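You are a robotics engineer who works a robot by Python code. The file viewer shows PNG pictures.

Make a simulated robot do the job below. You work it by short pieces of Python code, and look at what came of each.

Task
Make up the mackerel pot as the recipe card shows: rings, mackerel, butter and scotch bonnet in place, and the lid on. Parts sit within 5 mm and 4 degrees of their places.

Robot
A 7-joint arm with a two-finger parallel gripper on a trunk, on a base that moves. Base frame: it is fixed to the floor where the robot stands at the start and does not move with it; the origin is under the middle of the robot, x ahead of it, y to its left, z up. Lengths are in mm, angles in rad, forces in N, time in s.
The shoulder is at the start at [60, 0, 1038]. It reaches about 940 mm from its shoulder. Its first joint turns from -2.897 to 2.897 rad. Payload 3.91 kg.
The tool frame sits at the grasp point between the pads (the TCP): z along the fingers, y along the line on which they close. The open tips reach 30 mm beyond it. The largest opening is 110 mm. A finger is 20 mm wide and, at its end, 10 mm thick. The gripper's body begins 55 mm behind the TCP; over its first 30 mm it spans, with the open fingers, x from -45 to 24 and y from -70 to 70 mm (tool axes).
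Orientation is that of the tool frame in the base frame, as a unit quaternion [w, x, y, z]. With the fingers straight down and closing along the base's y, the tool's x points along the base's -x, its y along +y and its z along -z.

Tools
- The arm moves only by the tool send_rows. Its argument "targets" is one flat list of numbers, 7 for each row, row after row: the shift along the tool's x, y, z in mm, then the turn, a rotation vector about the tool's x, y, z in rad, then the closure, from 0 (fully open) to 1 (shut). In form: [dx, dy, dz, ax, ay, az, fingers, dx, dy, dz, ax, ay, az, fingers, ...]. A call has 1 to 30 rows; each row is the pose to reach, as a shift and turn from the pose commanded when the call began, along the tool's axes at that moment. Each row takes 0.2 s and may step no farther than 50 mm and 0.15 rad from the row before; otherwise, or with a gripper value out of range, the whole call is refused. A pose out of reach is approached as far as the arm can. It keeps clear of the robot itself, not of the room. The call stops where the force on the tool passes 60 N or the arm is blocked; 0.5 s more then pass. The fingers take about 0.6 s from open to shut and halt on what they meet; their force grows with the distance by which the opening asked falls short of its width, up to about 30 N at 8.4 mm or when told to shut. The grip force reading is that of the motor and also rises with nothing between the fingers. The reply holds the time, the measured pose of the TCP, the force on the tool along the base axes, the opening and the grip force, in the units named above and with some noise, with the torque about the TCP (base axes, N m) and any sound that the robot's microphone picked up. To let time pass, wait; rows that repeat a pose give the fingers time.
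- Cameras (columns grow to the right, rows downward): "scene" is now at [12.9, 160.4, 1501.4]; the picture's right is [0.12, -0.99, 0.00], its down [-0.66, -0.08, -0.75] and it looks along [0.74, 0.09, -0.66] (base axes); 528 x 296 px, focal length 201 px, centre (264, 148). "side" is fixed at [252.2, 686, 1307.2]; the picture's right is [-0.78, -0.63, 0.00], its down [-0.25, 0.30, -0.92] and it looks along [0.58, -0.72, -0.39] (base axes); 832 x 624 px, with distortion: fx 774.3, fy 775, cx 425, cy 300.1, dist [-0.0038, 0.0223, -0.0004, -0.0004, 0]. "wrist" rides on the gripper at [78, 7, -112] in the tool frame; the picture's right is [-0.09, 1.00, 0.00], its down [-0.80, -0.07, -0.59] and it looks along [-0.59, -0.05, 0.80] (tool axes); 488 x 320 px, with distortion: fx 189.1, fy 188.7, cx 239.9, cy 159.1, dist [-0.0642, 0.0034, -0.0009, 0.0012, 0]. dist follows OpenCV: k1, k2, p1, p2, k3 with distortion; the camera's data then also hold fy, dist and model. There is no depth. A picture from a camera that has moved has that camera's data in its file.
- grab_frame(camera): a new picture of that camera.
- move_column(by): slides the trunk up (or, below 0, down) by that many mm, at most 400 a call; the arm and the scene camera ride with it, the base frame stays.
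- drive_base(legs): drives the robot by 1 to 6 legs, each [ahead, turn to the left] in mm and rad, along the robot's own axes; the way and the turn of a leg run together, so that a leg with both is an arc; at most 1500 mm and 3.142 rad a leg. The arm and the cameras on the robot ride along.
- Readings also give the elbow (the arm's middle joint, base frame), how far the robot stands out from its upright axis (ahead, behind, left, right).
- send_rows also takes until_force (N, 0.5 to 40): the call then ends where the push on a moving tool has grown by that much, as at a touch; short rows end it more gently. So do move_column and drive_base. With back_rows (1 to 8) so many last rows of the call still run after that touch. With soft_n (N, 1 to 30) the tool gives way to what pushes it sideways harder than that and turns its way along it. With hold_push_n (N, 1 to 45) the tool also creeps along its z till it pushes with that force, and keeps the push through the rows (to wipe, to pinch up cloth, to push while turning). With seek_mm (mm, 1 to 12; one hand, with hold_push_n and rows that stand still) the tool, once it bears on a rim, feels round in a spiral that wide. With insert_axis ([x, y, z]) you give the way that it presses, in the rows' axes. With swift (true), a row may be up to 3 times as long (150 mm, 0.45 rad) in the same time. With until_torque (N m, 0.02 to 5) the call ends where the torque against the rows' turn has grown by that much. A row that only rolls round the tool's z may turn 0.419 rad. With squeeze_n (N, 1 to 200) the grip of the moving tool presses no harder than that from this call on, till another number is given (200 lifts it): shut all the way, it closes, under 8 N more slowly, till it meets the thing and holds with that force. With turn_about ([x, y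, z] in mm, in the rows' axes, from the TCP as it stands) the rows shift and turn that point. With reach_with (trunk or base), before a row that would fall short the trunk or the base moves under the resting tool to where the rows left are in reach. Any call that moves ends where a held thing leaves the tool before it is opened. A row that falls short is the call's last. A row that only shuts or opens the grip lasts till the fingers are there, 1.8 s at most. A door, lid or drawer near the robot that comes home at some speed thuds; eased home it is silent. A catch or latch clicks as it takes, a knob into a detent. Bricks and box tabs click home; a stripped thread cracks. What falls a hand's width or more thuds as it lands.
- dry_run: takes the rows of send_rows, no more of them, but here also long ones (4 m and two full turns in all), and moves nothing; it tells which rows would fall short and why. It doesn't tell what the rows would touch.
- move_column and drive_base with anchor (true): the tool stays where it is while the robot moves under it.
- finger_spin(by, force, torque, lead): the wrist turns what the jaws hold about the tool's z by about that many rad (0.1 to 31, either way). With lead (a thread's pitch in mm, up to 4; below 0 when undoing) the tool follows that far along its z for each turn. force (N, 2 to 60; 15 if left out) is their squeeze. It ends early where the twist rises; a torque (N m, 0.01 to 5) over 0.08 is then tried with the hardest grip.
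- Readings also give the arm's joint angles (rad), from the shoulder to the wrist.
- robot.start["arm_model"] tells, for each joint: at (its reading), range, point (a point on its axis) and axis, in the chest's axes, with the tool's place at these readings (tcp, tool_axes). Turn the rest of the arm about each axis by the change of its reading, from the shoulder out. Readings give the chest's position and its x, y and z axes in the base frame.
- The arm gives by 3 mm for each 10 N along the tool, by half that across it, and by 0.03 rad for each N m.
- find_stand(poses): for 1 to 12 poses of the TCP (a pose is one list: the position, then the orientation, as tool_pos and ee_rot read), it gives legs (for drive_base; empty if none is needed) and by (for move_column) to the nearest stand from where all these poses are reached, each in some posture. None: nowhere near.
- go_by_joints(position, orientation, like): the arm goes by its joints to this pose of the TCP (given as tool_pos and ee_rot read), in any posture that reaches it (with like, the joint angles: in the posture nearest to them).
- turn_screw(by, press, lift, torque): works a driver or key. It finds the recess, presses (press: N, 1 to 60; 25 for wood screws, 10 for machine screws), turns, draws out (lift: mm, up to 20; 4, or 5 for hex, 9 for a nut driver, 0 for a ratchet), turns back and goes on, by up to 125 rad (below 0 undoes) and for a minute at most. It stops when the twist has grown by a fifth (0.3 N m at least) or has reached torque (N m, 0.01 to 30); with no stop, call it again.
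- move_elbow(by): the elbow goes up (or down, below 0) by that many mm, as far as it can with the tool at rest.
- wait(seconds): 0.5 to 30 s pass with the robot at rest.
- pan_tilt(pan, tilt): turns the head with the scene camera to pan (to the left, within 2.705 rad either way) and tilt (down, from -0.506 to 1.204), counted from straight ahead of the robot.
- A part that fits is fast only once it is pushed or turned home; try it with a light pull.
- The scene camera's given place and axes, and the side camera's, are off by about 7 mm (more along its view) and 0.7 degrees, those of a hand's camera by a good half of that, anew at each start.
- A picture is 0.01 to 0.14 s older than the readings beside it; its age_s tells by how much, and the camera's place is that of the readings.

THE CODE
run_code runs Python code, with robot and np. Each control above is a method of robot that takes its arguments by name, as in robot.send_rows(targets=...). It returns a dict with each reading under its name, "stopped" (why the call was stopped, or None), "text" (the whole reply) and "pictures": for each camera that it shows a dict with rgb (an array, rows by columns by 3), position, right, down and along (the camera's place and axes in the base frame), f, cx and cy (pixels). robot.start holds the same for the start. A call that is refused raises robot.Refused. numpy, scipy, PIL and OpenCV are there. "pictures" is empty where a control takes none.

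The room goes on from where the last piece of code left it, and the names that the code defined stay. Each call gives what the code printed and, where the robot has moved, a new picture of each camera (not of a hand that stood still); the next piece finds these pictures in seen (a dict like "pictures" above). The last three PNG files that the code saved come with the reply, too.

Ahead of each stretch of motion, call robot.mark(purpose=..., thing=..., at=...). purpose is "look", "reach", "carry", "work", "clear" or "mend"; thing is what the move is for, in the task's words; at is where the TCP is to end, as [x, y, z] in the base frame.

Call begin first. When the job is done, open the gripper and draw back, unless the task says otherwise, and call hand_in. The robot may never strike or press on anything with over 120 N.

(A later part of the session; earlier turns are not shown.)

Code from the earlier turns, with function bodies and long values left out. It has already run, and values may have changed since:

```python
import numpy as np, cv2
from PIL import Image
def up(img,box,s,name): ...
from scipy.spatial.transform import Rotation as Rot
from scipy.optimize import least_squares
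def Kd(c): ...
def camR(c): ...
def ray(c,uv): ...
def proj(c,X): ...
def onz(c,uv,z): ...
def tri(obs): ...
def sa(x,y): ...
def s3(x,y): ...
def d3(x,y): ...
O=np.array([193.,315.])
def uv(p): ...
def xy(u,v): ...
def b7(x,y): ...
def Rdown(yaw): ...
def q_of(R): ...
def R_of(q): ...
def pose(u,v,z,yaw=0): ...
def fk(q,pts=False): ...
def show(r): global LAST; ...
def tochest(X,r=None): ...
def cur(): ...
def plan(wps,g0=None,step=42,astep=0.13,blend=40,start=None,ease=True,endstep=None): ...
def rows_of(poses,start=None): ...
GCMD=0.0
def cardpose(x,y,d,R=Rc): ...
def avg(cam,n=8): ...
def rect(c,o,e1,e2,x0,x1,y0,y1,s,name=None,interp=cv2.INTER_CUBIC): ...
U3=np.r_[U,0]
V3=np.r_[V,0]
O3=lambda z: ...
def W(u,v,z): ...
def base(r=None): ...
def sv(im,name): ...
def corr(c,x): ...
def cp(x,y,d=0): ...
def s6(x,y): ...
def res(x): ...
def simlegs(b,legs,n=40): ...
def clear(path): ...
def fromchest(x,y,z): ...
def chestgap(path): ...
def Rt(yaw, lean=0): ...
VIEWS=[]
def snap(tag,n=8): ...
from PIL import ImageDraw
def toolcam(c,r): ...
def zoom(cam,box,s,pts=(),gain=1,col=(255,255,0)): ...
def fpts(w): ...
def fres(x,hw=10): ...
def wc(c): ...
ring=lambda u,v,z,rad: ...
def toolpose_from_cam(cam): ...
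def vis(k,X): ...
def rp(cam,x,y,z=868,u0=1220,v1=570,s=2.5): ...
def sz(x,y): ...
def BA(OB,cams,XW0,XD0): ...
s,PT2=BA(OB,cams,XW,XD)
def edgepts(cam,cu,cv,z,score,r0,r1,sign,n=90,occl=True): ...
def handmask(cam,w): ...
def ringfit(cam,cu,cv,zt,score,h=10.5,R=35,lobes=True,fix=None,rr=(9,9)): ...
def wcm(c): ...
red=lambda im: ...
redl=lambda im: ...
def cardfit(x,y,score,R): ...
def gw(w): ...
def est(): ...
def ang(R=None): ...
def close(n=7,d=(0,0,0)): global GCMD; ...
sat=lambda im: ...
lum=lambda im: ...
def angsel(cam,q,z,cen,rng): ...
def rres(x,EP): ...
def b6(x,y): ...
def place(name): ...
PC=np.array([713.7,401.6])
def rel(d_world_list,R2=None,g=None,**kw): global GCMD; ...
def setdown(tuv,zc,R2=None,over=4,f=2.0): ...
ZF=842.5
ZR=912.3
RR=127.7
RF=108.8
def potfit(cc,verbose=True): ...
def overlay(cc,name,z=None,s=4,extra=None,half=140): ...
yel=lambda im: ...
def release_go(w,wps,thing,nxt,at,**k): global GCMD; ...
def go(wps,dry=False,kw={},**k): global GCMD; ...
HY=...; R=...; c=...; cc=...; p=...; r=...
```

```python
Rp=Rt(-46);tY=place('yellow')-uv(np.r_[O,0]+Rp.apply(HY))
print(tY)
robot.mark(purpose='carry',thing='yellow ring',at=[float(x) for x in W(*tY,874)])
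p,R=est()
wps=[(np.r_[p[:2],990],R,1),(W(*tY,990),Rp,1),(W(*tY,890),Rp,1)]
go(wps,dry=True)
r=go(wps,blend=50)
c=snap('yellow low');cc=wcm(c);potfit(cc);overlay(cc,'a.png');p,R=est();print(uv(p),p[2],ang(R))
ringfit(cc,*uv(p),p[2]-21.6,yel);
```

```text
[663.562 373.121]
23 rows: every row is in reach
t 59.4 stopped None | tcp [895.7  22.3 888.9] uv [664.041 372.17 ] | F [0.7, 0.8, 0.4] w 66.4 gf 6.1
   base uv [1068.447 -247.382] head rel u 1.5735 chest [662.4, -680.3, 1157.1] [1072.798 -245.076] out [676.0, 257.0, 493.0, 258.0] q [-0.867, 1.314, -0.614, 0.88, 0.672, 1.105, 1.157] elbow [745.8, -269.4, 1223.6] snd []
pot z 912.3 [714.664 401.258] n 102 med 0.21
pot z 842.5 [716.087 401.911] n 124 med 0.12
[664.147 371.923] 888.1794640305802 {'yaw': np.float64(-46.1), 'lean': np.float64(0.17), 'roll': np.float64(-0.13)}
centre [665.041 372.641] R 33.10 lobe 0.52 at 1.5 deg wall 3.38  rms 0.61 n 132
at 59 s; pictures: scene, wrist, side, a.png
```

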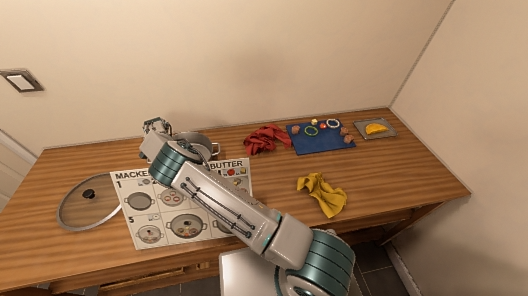

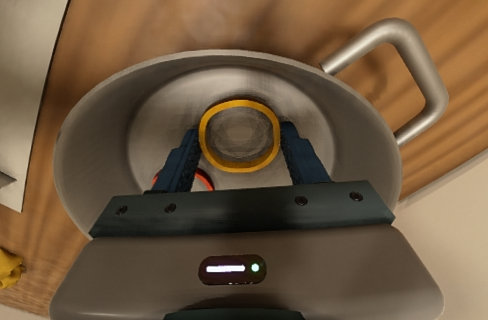

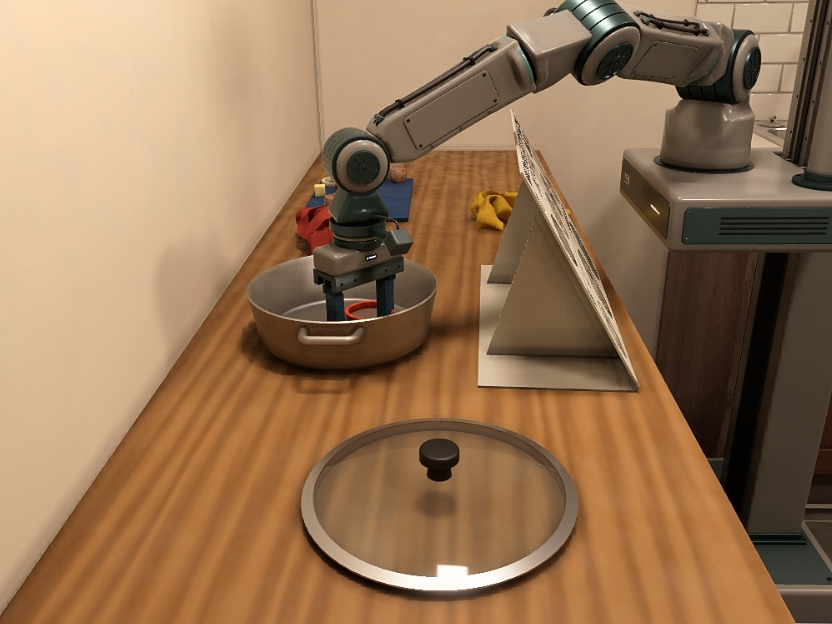

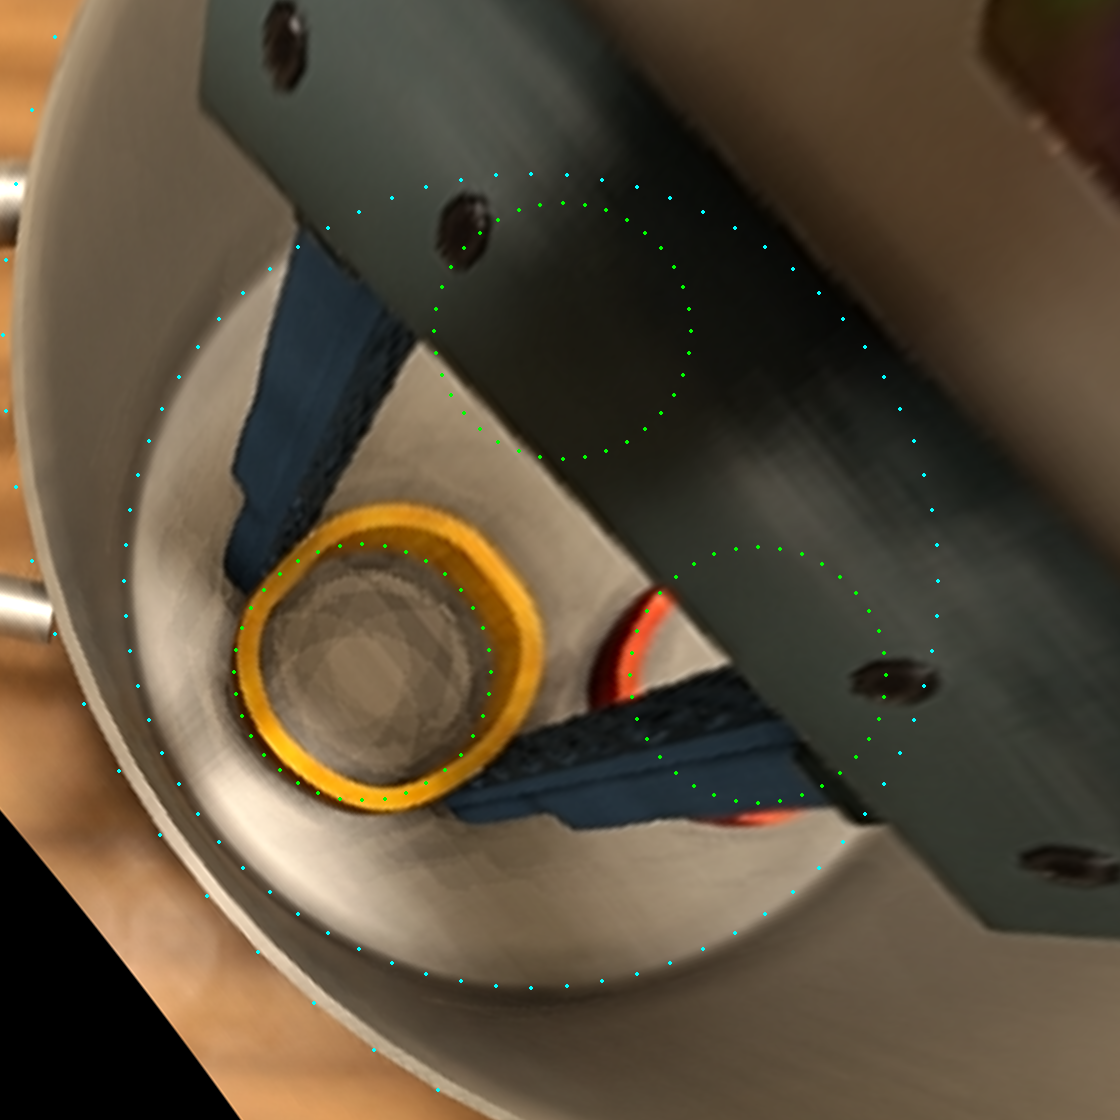

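```python
PC=np.array([714.6,401.4]);LOW2=cc
tY=place('yellow')-uv(np.r_[O,0]+Rp.apply(HY))
r=setdown(tY,874.3,Rp,over=4)
p,R=est();print(tY,uv(p),p[2],ang(R))
c=snap('yellow down');cc=wcm(c);potfit(cc);overlay(cc,'a.png');print(place('yellow'))
ringfit(cc,*uv(p),ZF+10.3,yel);
sv(np.hstack([rect(k,O3(905),U3,V3,530,610,350,450,6) for k in (LOW2,cc)]),'b.png')
```

```text
t 61.5 stopped stopped in row 8: the force on the tool changed by as much as was asked; the commanded pose now lies on the row's line, as far along as the tool got | tcp [896.2  23.3 875.1] uv [663.563 373.181] | F [-0.3, 0.4, 1.5] w 66.4 gf 6.5
   base uv [1068.368 -247.32 ] head rel u 1.5735 chest [662.4, -680.3, 1157.1] [1072.798 -245.076] out [677.0, 257.0, 494.0, 258.0] q [-0.855, 1.347, -0.604, 0.843, 0.674, 1.105, 1.166] elbow [750.2, -263.8, 1212.8] snd []
[664.462 372.921] [663.429 373.004] 874.5542161055644 {'yaw': np.float64(-46.13), 'lean': np.float64(-0.23), 'roll': np.float64(0.14)}
pot z 912.3 [715.5   400.735] n 101 med 0.07
pot z 842.5 [716.773 401.642] n 119 med 0.18
[665.039 373.245]
centre [664.697 373.672] R 32.86 lobe 0.78 at -0.4 deg wall 2.90  rms 0.79 n 132
at 61 s; pictures: scene, wrist, side, a.png, b.png
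```

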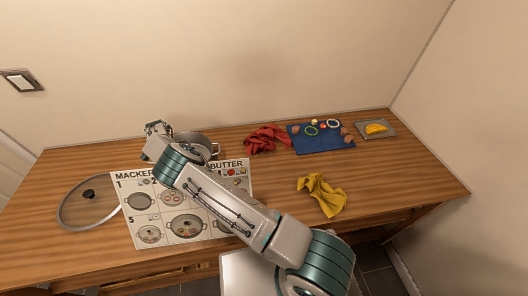

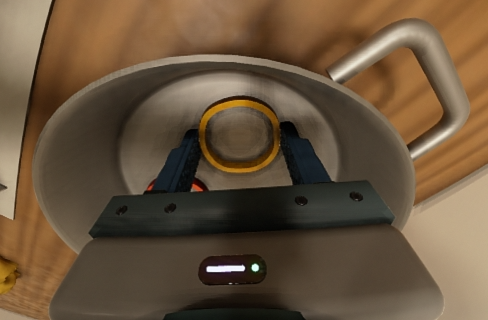

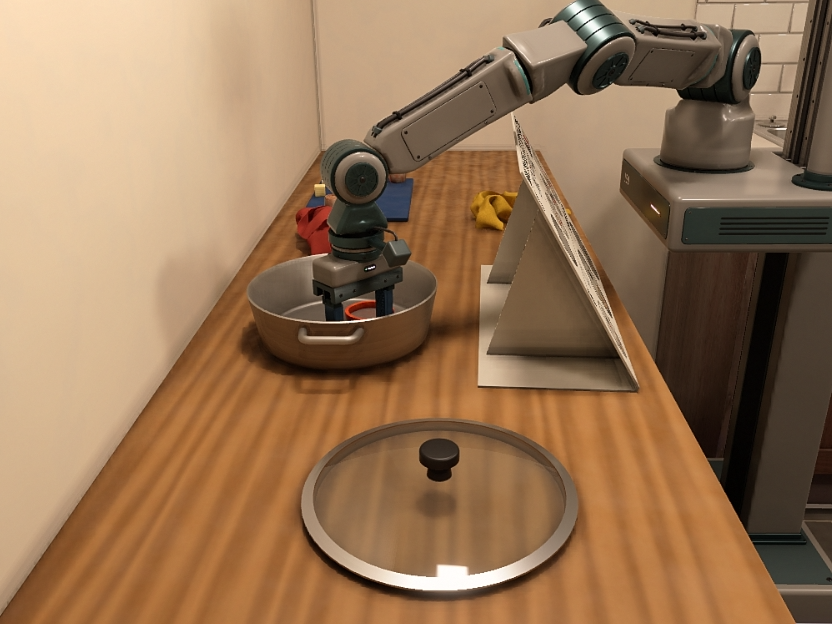

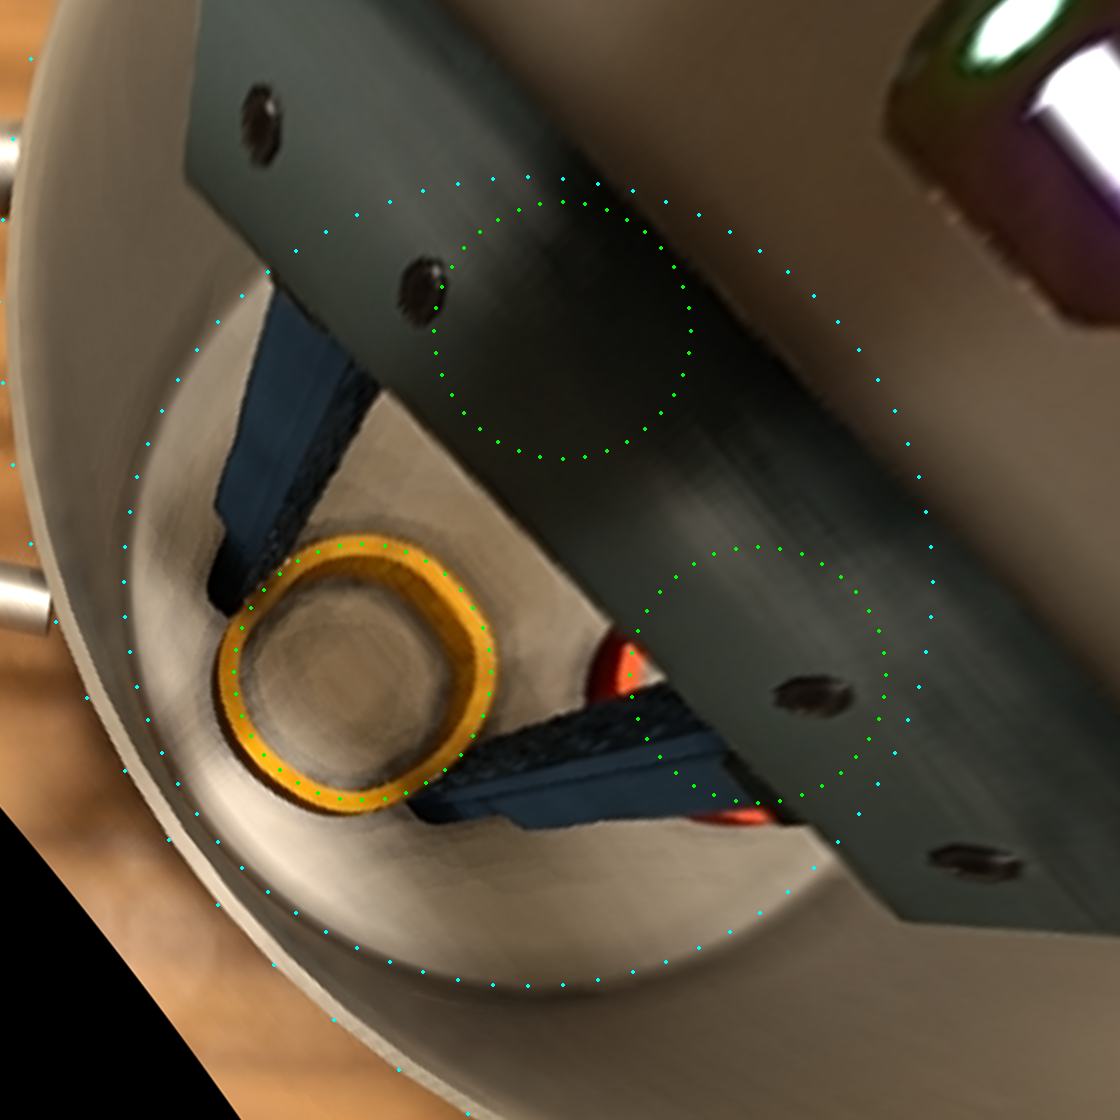

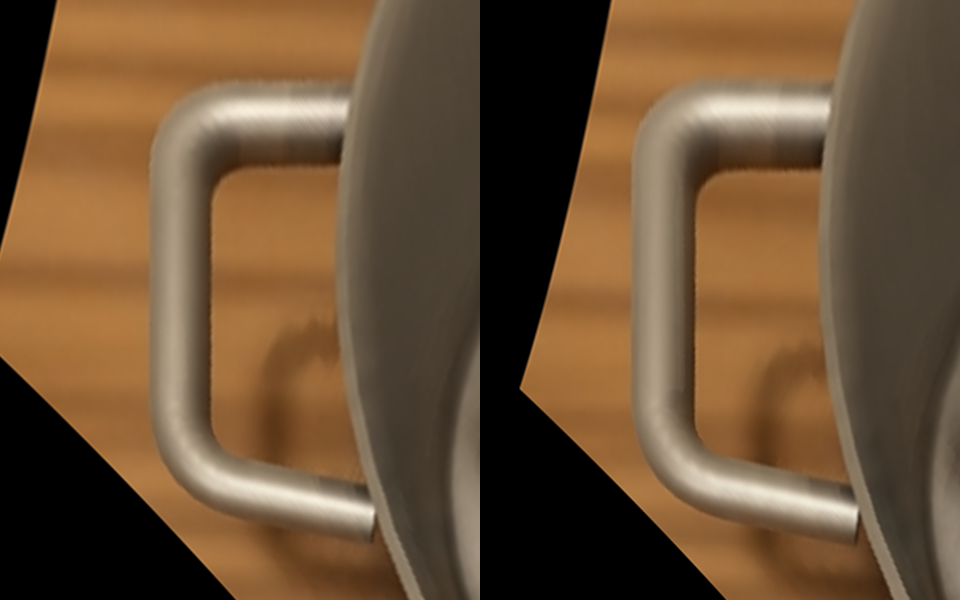

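```python
PC=np.array([714.7,401.1]);PYAW=0.0
wht=lambda im:im[...,0]
xw,pts=ringfit(wcm(VIEWS[0]),1499,510,859.5,wht,lobes=False)
def shoulder(): return fromchest(60,0,0)
def wristdist(p,R): return np.linalg.norm(p-205*R.apply([0,0,1])-shoulder())
d=xw[:2]-uv(shoulder());print(np.linalg.norm(d),np.degrees(np.arctan2(-d[0],d[1])))
def far(yaw): a=np.radians(yaw);return np.array([-np.sin(a),np.cos(a)])
for lean in(22,25,27,30):
    R=Rt(-31,lean);a=np.radians(lean);p=W(*(xw[:2]-far(-31)*(30*np.sin(a)-4*np.cos(a))),851+30*np.cos(a)+10*np.sin(a))
    print(lean,uv(p),p[2],wristdist(p,R))
Rw=Rt(-31,27);a=np.radians(27);pw=W(*(xw[:2]-far(-31)*10),882.3)
p,R=est()
wps=[(np.r_[p[:2],990],R,gw(80)),(W(1300,420,1000),Rt(-33,20),gw(84)),(pw-Rw.apply([0,0,70]),Rw,gw(84))]
go(wps+[(pw,Rw,gw(84))],dry=True,blend=50);
```

```text
centre [1505.541  509.684] R 35.17 lobe 0.00 at 26.7 deg wall 4.28  rms 0.55 n 100
818.6251266159586 -31.930633889966128
22 [1501.664  503.23 ] 882.5615815711627 739.1556589057044
25 [1500.879  501.924] 882.4154162285065 728.3937619734548
27 [1500.362  501.065] 882.2701007230464 721.4294623748472
30 [1499.6    499.796] 881.9807621135332 711.3320261989019
26 rows: every row is in reach
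at 61 s; pictures: scene, wrist, side
```

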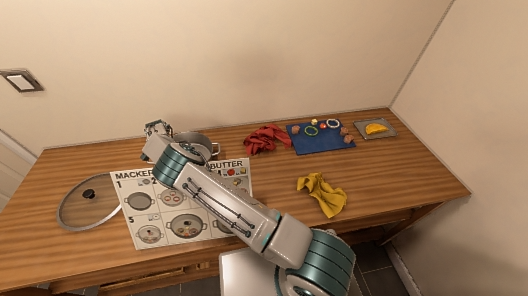

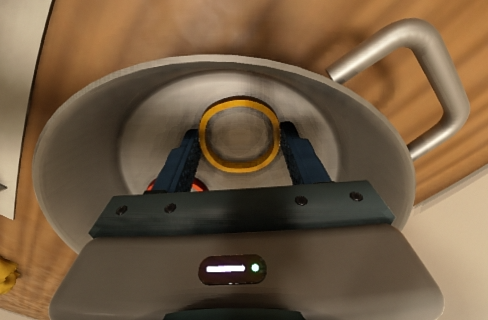

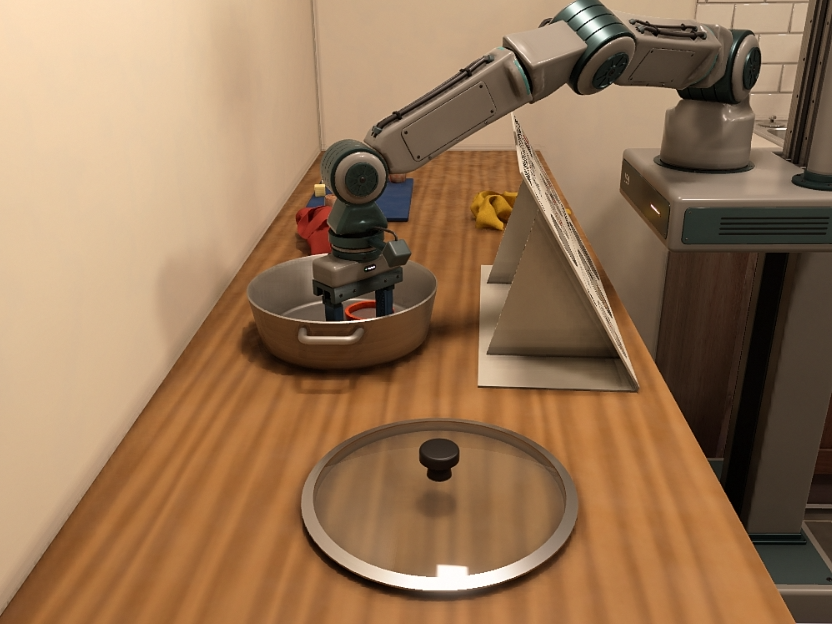

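```python
def leanpose(cuv,yaw,lean,zlow,xc=4):
    a=np.radians(lean);return W(*(np.array(cuv)-far(yaw)*(30*np.sin(a)-xc*np.cos(a))),zlow+30*np.cos(a)+10*abs(np.sin(a))),Rt(yaw,lean)
pw,Rw=leanpose(xw[:2],-32,29,851)
wps=[(np.r_[p[:2],990],R,gw(80)),(W(1300,420,995),Rt(-33,22),gw(84)),(pw-Rw.apply([0,0,60]),Rw,gw(84))]
r=release_go(80,wps,'yellow ring','white ring',pw,blend=50)
c=snap('pre white');cc=wcm(c)
for z in(858,859.5,861,863):
    ringfit(cc,*xw[:2],z,wht,lobes=False,h=z-849.3);ringfit(wcm(VIEWS[0]),*xw[:2],z,wht,lobes=False,h=z-849.3)
rect(cc,O3(859.5),U3,V3,1340,1600,400,600,4.5,'a.png');
```

```text
t 62.0 stopped None | tcp [897.8  23.6 875. ] uv [664.314 374.625] | F [0.5, 0.5, 0.1] w 80.3 gf 0.1
   base uv [1068.368 -247.32 ] head rel u 1.5735 chest [662.4, -680.2, 1157.1] [1072.72  -245.014] out [677.0, 257.0, 494.0, 258.0] q [-0.855, 1.344, -0.604, 0.848, 0.674, 1.101, 1.164] elbow [745.3, -266.5, 1213.6] snd []
t 67.7 stopped None | tcp [1486.5 -557.9  937.2] uv [1485.198  478.836] | F [0.6, 0.0, 0.1] w 85.2 gf 0.1
   base uv [1068.447 -247.382] head rel u 1.5735 chest [662.7, -680.5, 1157.0] [1073.141 -244.964] out [769.0, 257.0, 258.0, 471.0] q [0.387, 1.203, -0.393, 0.962, 0.607, 0.555, -0.332] elbow [1066.8, -556.0, 1262.0] snd []
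centre [1506.352  510.853] R 35.24 lobe 0.00 at 9.8 deg wall 5.72  rms 0.37 n 178
centre [1507.783  511.539] R 34.51 lobe 0.02 at -24.4 deg wall 2.72  rms 1.37 n 116
centre [1505.94   510.195] R 34.55 lobe 0.01 at -39.3 deg wall 4.52  rms 0.32 n 178
centre [1507.561  511.22 ] R 34.00 lobe 0.03 at -26.2 deg wall 1.68  rms 1.75 n 116
centre [1505.481  509.541] R 33.72 lobe 0.07 at -41.6 deg wall 3.15  rms 0.48 n 182
centre [1506.97   510.683] R 33.53 lobe 0.03 at -28.1 deg wall 0.98  rms 1.96 n 112
centre [1504.97   508.964] R 32.38 lobe 0.23 at -40.0 deg wall 0.72  rms 1.04 n 181
centre [1506.292  509.689] R 33.44 lobe 0.06 at -25.6 deg wall 0.61  rms 1.97 n 112
at 68 s; pictures: scene, wrist, side, a.png
```

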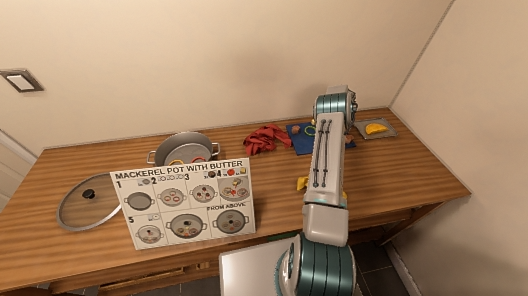

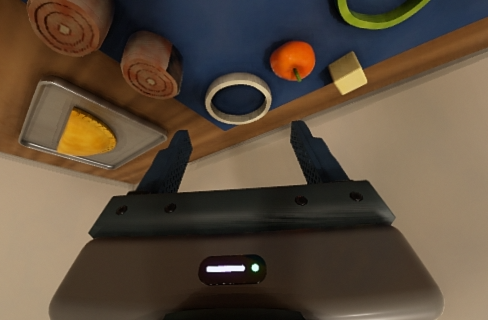

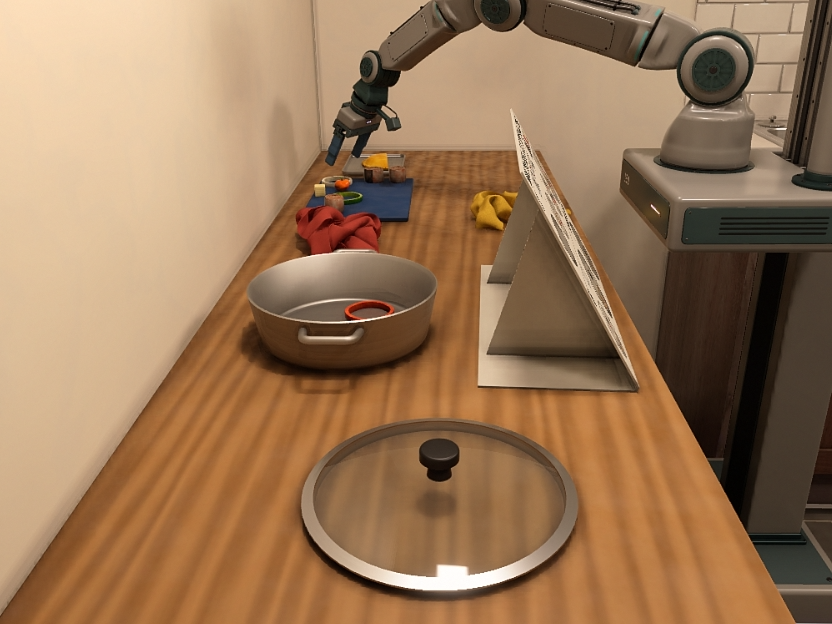

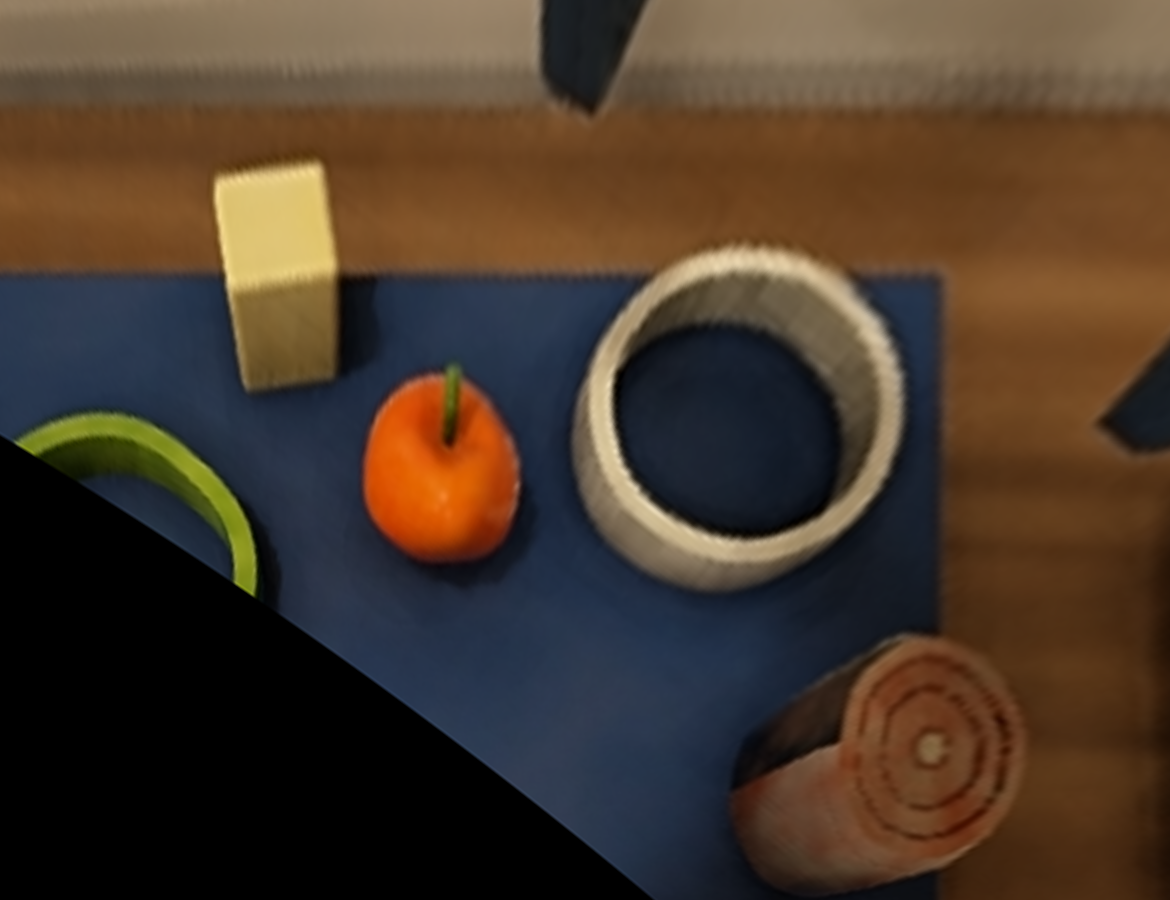

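```python
PREW=cc
pw,Rw=leanpose((1505.9,510.2),-32,29,852)
r=go([(pw,Rw,gw(84))],step=22)
p,R=est();print(uv(pw),pw[2],'->',uv(p),p[2],ang(R))
if not r['stopped'] and np.linalg.norm(p-pw)<3.5:
    dz=min(0,pw[2]-0.8-p[2])
    r=close(7,(0,0,dz if dz<-0.8 else 0))
    c=snap('held white');cc=wcm(c);p,R=est()
    xw,pts=ringfit(cc,1506,510,859.5,wht,lobes=False);print(uv(p),p[2],ang(R))
    HW=(R.inv().apply(W(*xw[:2],849.3)-p));RW_pick=R;print('in hand',HW)
    sv(zoom(cc,(160,60,320,200),7,pts,1.4),'a.png')
```

```text
t 69.3 stopped None | tcp [1513.5 -556.2  884. ] uv [1500.527  501.128] | F [-0.1, 0.8, 0.5] w 85.2 gf 0.1
   base uv [1068.447 -247.382] head rel u 1.5735 chest [662.7, -680.4, 1157.0] [1073.062 -244.902] out [791.0, 257.0, 258.0, 486.0] q [0.431, 1.41, -0.419, 0.672, 0.59, 0.625, -0.241] elbow [1084.3, -569.2, 1183.6] snd []
[1500.047  500.833] 883.0866874166452 -> [1500.572  501.063] 882.9353300124446 {'yaw': np.float64(-31.82), 'lean': np.float64(28.92), 'roll': np.float64(0.05)}
t 71.0 stopped None | tcp [1511.7 -556.6  884.9] uv [1499.73   499.465] | F [0.0, -1.1, 0.0] w 70.7 gf 8.2
   base uv [1068.447 -247.382] head rel u 1.5735 chest [662.7, -680.4, 1157.0] [1073.062 -244.902] out [787.0, 257.0, 258.0, 479.0] q [0.429, 1.407, -0.417, 0.677, 0.59, 0.623, -0.243] elbow [1084.3, -568.3, 1187.5] snd []
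centre [1507.455  511.535] R 34.68 lobe 0.02 at -39.8 deg wall 4.21  rms 0.27 n 133
[1500.043  500.1  ] 883.6706889843833 {'yaw': np.float64(-31.81), 'lean': np.float64(28.88), 'roll': np.float64(-0.03)}
in hand [ 4.673 -0.291 36.676]
at 71 s; pictures: scene, wrist, side, a.png
```

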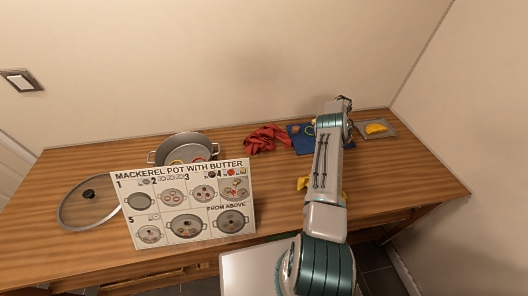

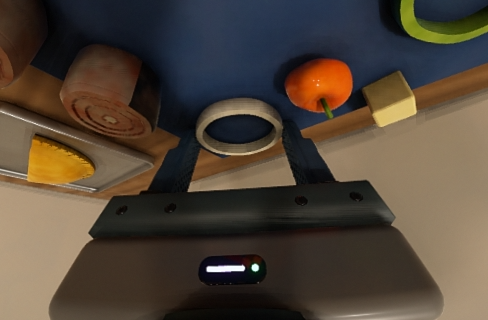

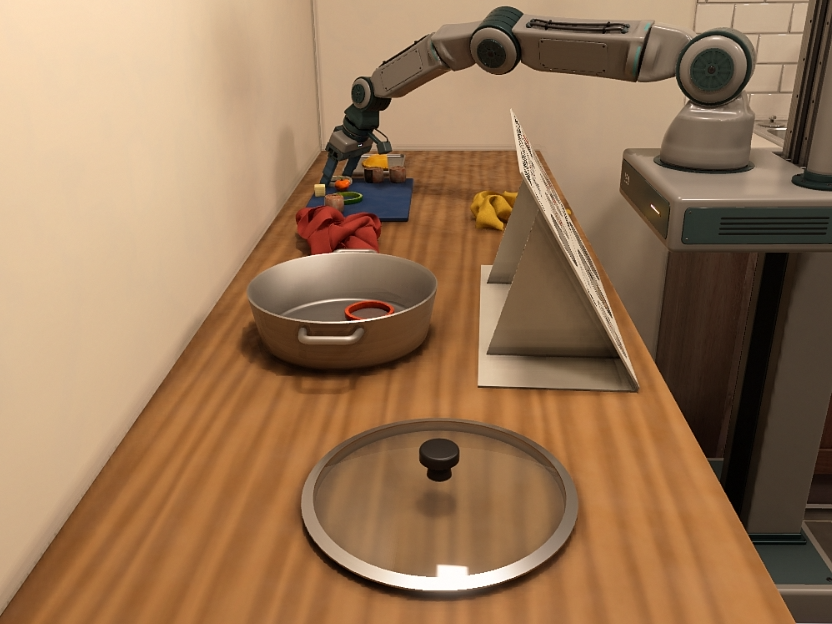

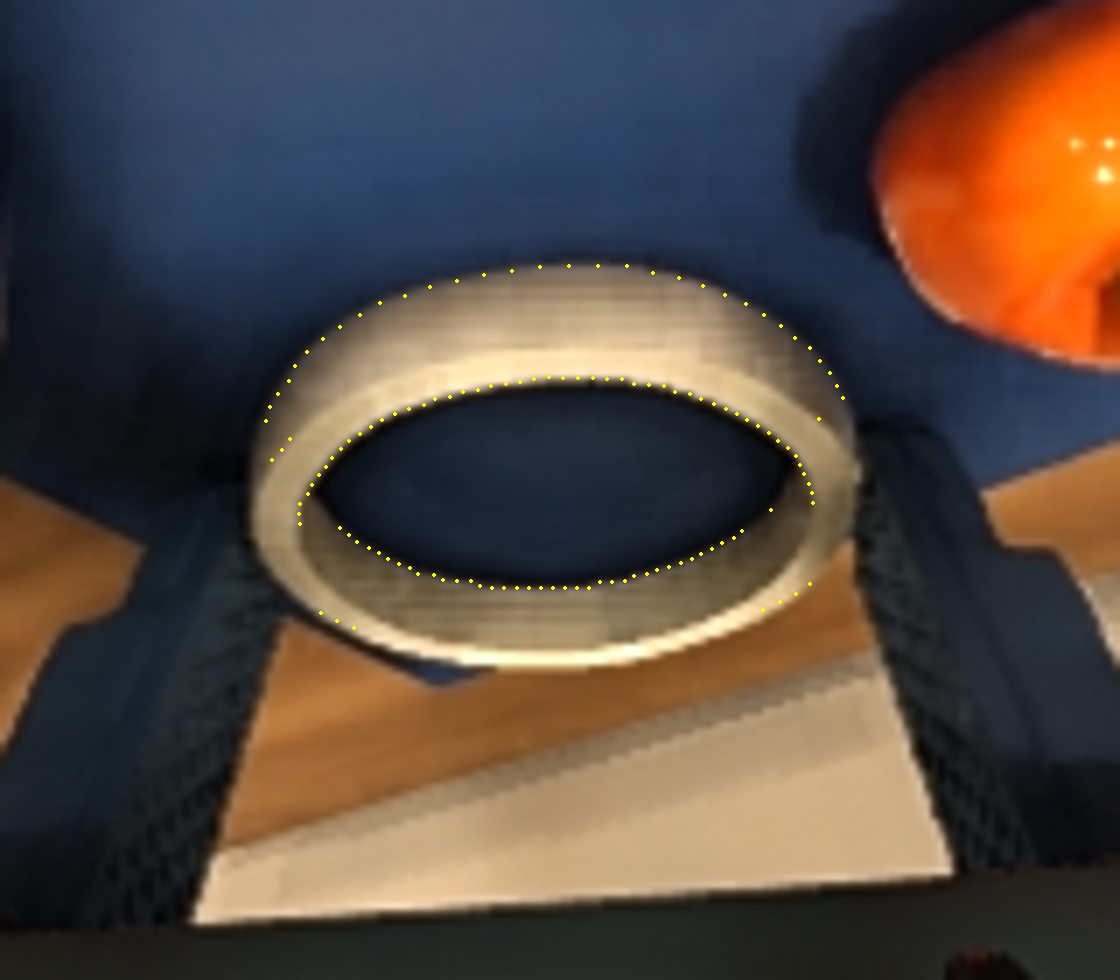

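```python
CTL,CTR=PT2['cTL'],PT2['cTR']
def segdist(a,b):
    t=np.linspace(0,1,80)[:,None];A=a+(b-a)*t;B=CTL+(CTR-CTL)*t
    return np.linalg.norm(A[:,None]-B[None],axis=2).min()
def armpts(r):
    P_=fk(np.array(r['joint angles']),True)[2];return np.array(r['chest position'])+P_@np.array(r['chest axes'])
def swivel(S,E,Wp):
    n=(Wp-S)/np.linalg.norm(Wp-S);upv=np.array([0,0,1.])-n*n[2];upv/=np.linalg.norm(upv);lf=np.cross(upv,n);e=E-S
    return np.degrees(np.arctan2(e@lf,e@upv))
for k in VIEWS:
    P_=armpts(k['r']);print(k['tag'],'swivel %.0f'%swivel(P_[1],P_[3],P_[5]),'fore %.0f'%segdist(P_[3],P_[5]),'fore axis %.0f'%segdist(P_[4],P_[5]),'upper %.0f'%segdist(P_[1],P_[3]))
def predict(p,R,sw):
    S=shoulder();Wp=p-205*R.apply([0,0,1]);d=np.linalg.norm(Wp-S);a,b=382,352;x=(d*d+a*a-b*b)/(2*d);h=np.sqrt(max(a*a-x*x,0))
    n=(Wp-S)/d;upv=np.array([0,0,1.])-n*n[2];upv/=np.linalg.norm(upv);lf=np.cross(upv,n);E=S+n*x+h*(upv*np.cos(np.radians(sw))+lf*np.sin(np.radians(sw)))
    return round(d),round(segdist(E,Wp)),round(segdist(S,E))
for yaw in(0,15,30):
    R=Rt(yaw,29);p=W(*place('white'),ZF)-R.apply(HW);print(yaw,[predict(p,R,sw) for sw in(0,20,35,45)])
```

```text
pre red swivel 33 fore 280 fore axis 347 upper 250
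at red swivel 31 fore 271 fore axis 343 upper 243
held red swivel 31 fore 270 fore axis 342 upper 243
red over pot swivel 14 fore 183 fore axis 195 upper 252
red low swivel 14 fore 119 fore axis 134 upper 204
red down swivel 14 fore 109 fore axis 125 upper 195
pre yellow swivel 29 fore 260 fore axis 289 upper 236
held yellow swivel 30 fore 235 fore axis 269 upper 215
yellow low swivel 34 fore 71 fore axis 84 upper 154
yellow down swivel 34 fore 60 fore axis 74 upper 141
pre white swivel 21 fore 289 fore axis 347 upper 257
held white swivel 24 fore 275 fore axis 345 upper 246
0 [(648, 87, 177), (648, 71, 182), (648, 55, 180), (648, 43, 177)]
15 [(635, 95, 184), (635, 78, 189), (635, 62, 184), (635, 48, 179)]
30 [(631, 104, 184), (631, 87, 188), (631, 70, 180), (631, 56, 173)]
at 71 s; pictures: none, as the robot has not moved
```

```python
Rp=Rot.from_euler('z',np.radians(28+31.8))*RW_pick
pp_=W(*place('white'),ZF)-Rp.apply(HW);print(uv(pp_),pp_[2],ang(Rp))
robot.mark(purpose='carry',thing='white ring',at=[float(x) for x in pp_])
p,R=est()
wps=[(W(*(uv(p)-far(-32)*10),985),R,1),(np.r_[pp_[:2],995],Rp,1),(pp_+[0,0,18],Rp,1)]
go(wps,dry=True)
r=go(wps,blend=50)
c=snap('white low');cc=wcm(c);potfit(cc);p,R=est();print(uv(p),p[2],ang(R))
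P_=armpts(r);print('swivel %.0f'%swivel(P_[1],P_[3],P_[5]),'fore %.0f'%segdist(P_[3],P_[5]))
b=p+R.apply(HW)
pts=np.vstack([proj(cc,ring(*uv(b),b[2]+h,rad)) for h,rad in((0,34.6),(10.2,34.6),(10.2,30))])
sv(zoom(cc,(160,60,320,200),7,pts,1.4),'a.png')
```

```text
[720.855 445.942] 876.8706889843834 {'yaw': np.float64(27.99), 'lean': np.float64(28.88), 'roll': np.float64(-0.03)}
25 rows: every row is in reach
t 76.5 stopped None | tcp [991.1  25.7 894. ] uv [720.254 449.324] | F [-0.1, -0.6, -0.4] w 70.7 gf 7.7
   base uv [1068.447 -247.382] head rel u 1.5735 chest [662.8, -680.0, 1159.7] [1072.809 -244.576] out [737.0, 257.0, 402.0, 258.0] q [-0.628, 1.112, -0.211, 1.269, 0.492, 0.297, -0.337] elbow [814.6, -298.6, 1294.0] snd []
pot z 912.3 [717.427 403.825] n 20 med 0.35
pot z 842.5 [710.553 403.472] n 84 med 1.45
[719.994 449.514] 893.0363685457877 {'yaw': np.float64(27.76), 'lean': np.float64(28.73), 'roll': np.float64(0.02)}
swivel 11 fore 105
at 77 s; pictures: scene, wrist, side, a.png
```

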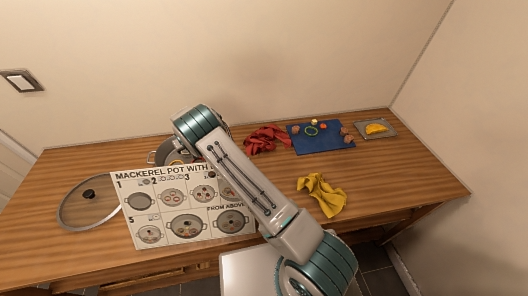

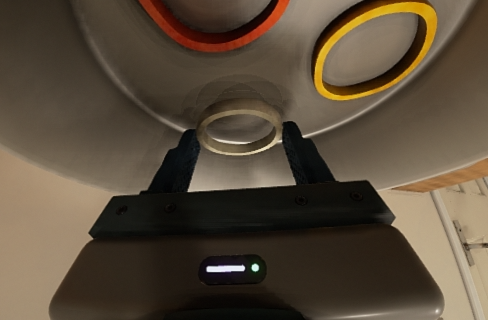

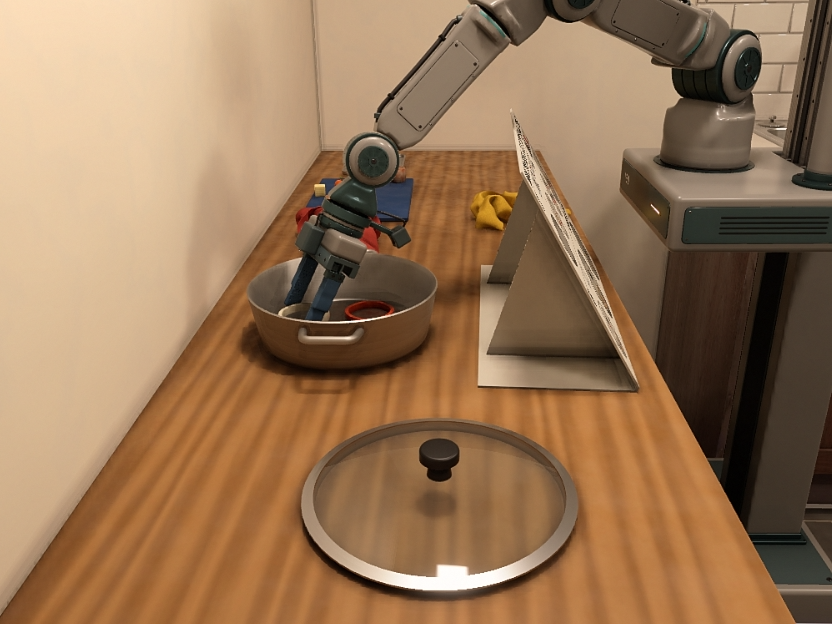

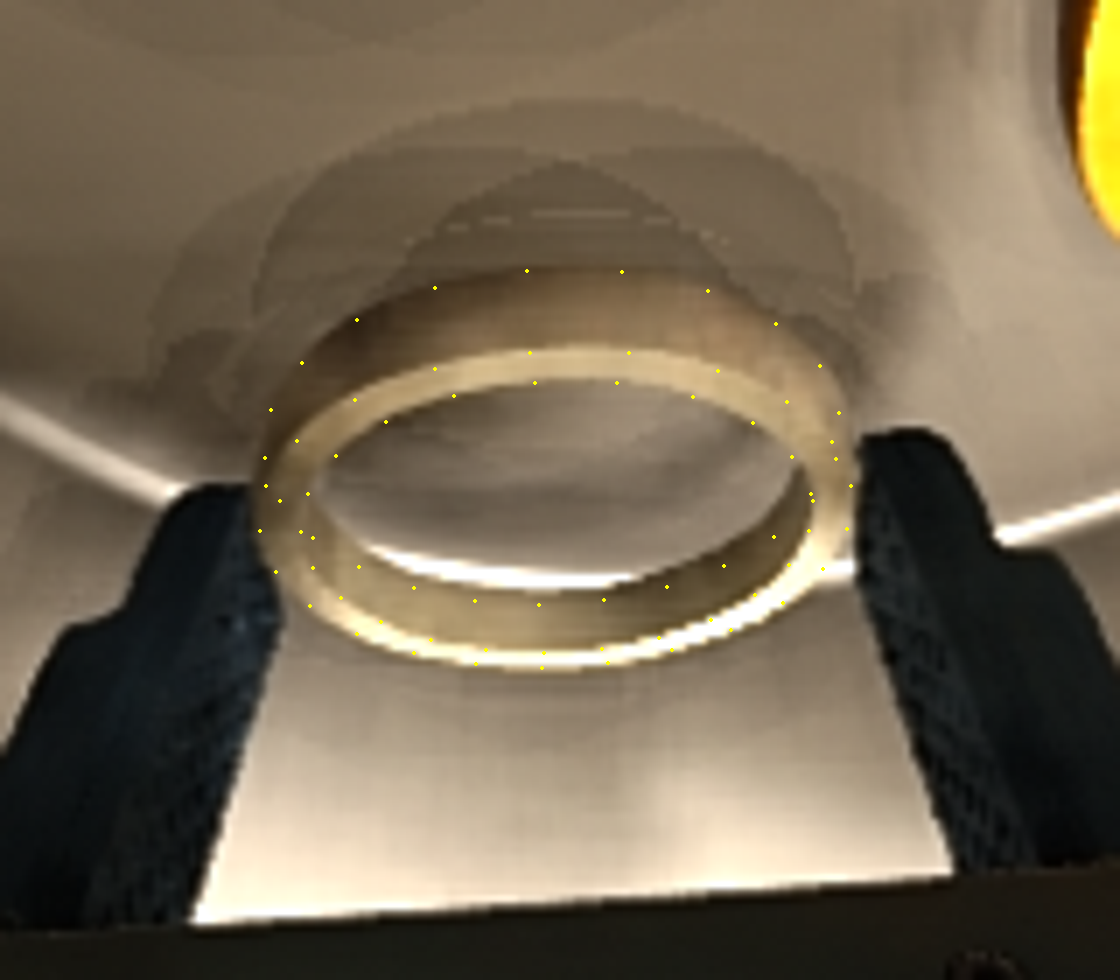

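```python
ringfit(cc,*place('yellow'),ZF+10.2,lambda im:sat(im));ringfit(cc,*place('red'),ZF+10.2,lambda im:sat(im));print(place('yellow'),place('red'))
tW=place('white')-far(28)*11.7+np.array([np.cos(np.radians(28)),np.sin(np.radians(28))])*(-0.2)
r=setdown(tW,876.5,Rp,over=4)
p,R=est();print(tW,uv(p),p[2],ang(R))
c=snap('white down');cc=wcm(c);overlay(cc,'a.png');
ringfit(cc,*place('yellow'),ZF+10.2,sat);
```

```text
centre [663.866 374.841] R 32.62 lobe 0.50 at -9.5 deg wall 0.01  rms 1.46 n 139
centre [763.722 373.019] R 35.00 lobe 0.61 at -1.8 deg wall 4.30  rms 0.23 n 60
[665.337 372.6  ] [764.063 372.6  ]
t 78.6 stopped stopped in row 8: the force on the tool changed by as much as was asked; the commanded pose now lies on the row's line, as far along as the tool got | tcp [988.9  24.8 876.7] uv [719.604 447.038] | F [0.6, 0.2, 0.2] w 70.7 gf 7.7
   base uv [1068.368 -247.32 ] head rel u 1.5735 chest [662.9, -680.0, 1159.7] [1072.871 -244.498] out [734.0, 257.0, 402.0, 258.0] q [-0.621, 1.138, -0.194, 1.267, 0.492, 0.267, -0.344] elbow [815.4, -299.3, 1285.1] snd []
[720.016 447.676] [719.698 446.793] 875.8635135038605 {'yaw': np.float64(27.79), 'lean': np.float64(28.75), 'roll': np.float64(-0.01)}
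centre [662.876 374.834] R 33.29 lobe 1.21 at -11.0 deg wall 0.57  rms 1.61 n 159
at 79 s; pictures: scene, wrist, side, a.png
```

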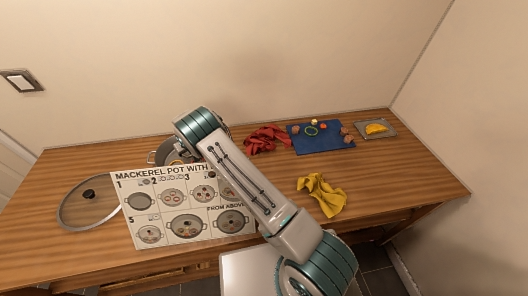

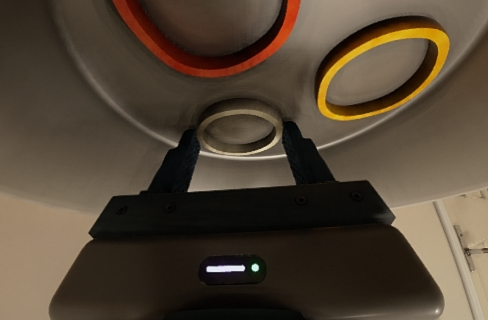

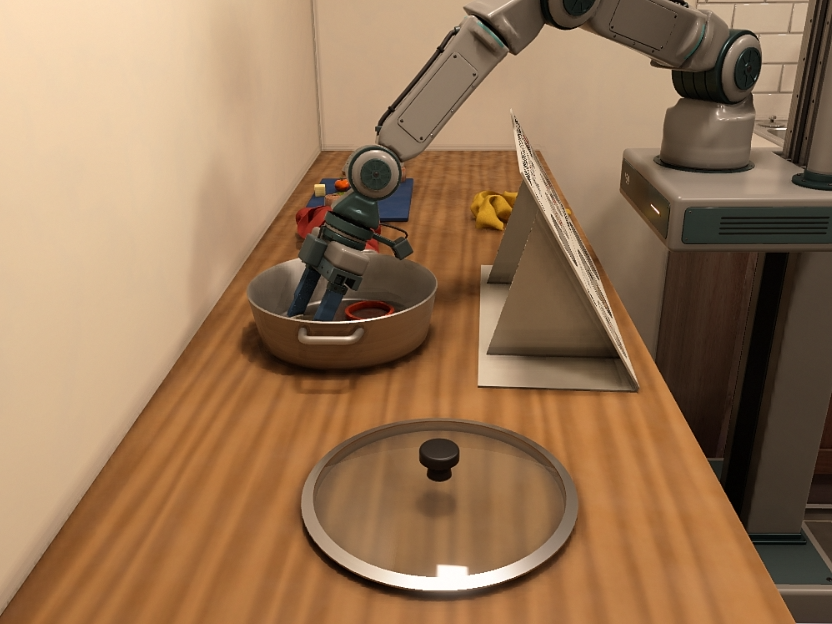

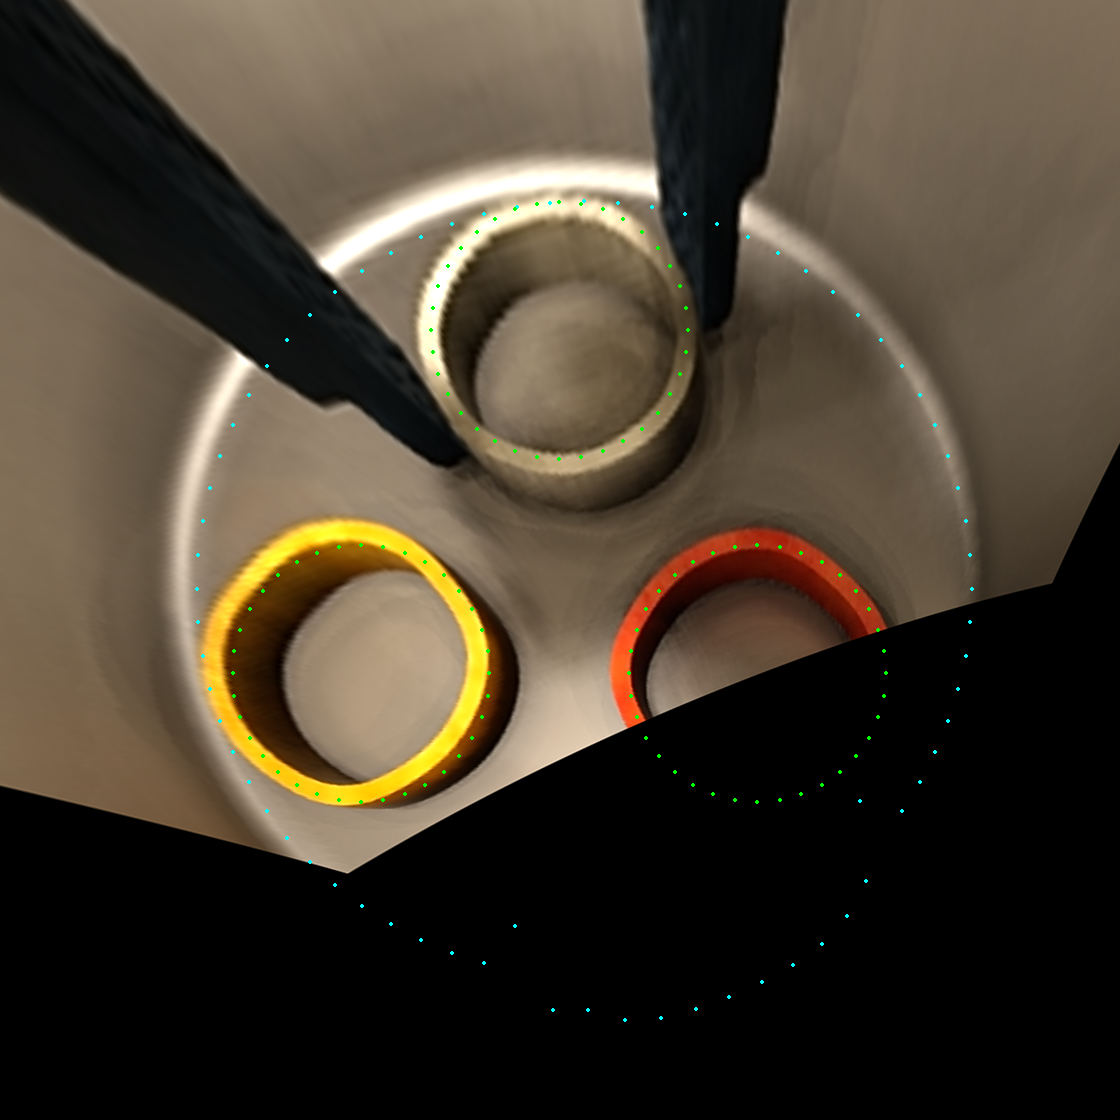

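```python
VW={k['tag']:k for k in VIEWS}
guess=dict(m3=W(1278.2,484.4,883.3),m1=W(1528,428,883.3),m2=W(1523,367,883.3))
print(tri([(wc(VW['pre red']),(208,161)),(wc(VW['pre white']),(150,81))]),tri([(wc(VW['at red']),(125,168)),(wc(VW['pre white']),(65,30))]))
g=dict(m3=W(1278.2,484.4,883.3),m1=tri([(wc(VW['pre red']),(208,161)),(wc(VW['pre white']),(150,81))])[0],m2=tri([(wc(VW['at red']),(125,168)),(wc(VW['pre white']),(65,30))])[0],
 bFL=PT2['bFL'],bNL=PT2['bNL'],bNR=PT2['bNR'],bFR=W(1559,549.5,848.5))
tiles=[];CAND=[]
for t in('pre red','at red','pre yellow','held yellow','pre white','held white'):
    k=wcm(VW[t])
    for n,X in g.items():
        if ((X-k['position'])@k['along'])<20: continue
        q=proj(k,X)[0];qi=q.round().astype(int)
        if 8<=qi[0]<480 and 8<=qi[1]<312 and not k['mask'][qi[1],qi[0]] and np.linalg.norm(ray(k,q)[0]-(X-k['position'])/np.linalg.norm(X-k['position']))<.01:
            box=(qi[0]-8,qi[1]-8,qi[0]+8,qi[1]+8);im=Image.fromarray(zoom(k,box,13,[q],1.7));ImageDraw.Draw(im).text((2,2),'%d %s %s'%(len(CAND),t,n),fill='white');tiles.append(np.array(im));CAND.append((t,n,box))
while len(tiles)%6: tiles.append(tiles[0]*0)
sv(np.vstack([np.hstack(tiles[i:i+6]) for i in range(0,len(tiles),6)]),'a.png')
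```

```text
(array([1439.631, -609.056,  911.185]), [array([1.6, 0.7]), array([-3.5, -1.8])]) (array([1435.174, -670.438,  867.401]), [array([ 0.1, -0. ]), array([-0.1,  0.1])])
at 79 s; pictures: a.png
```

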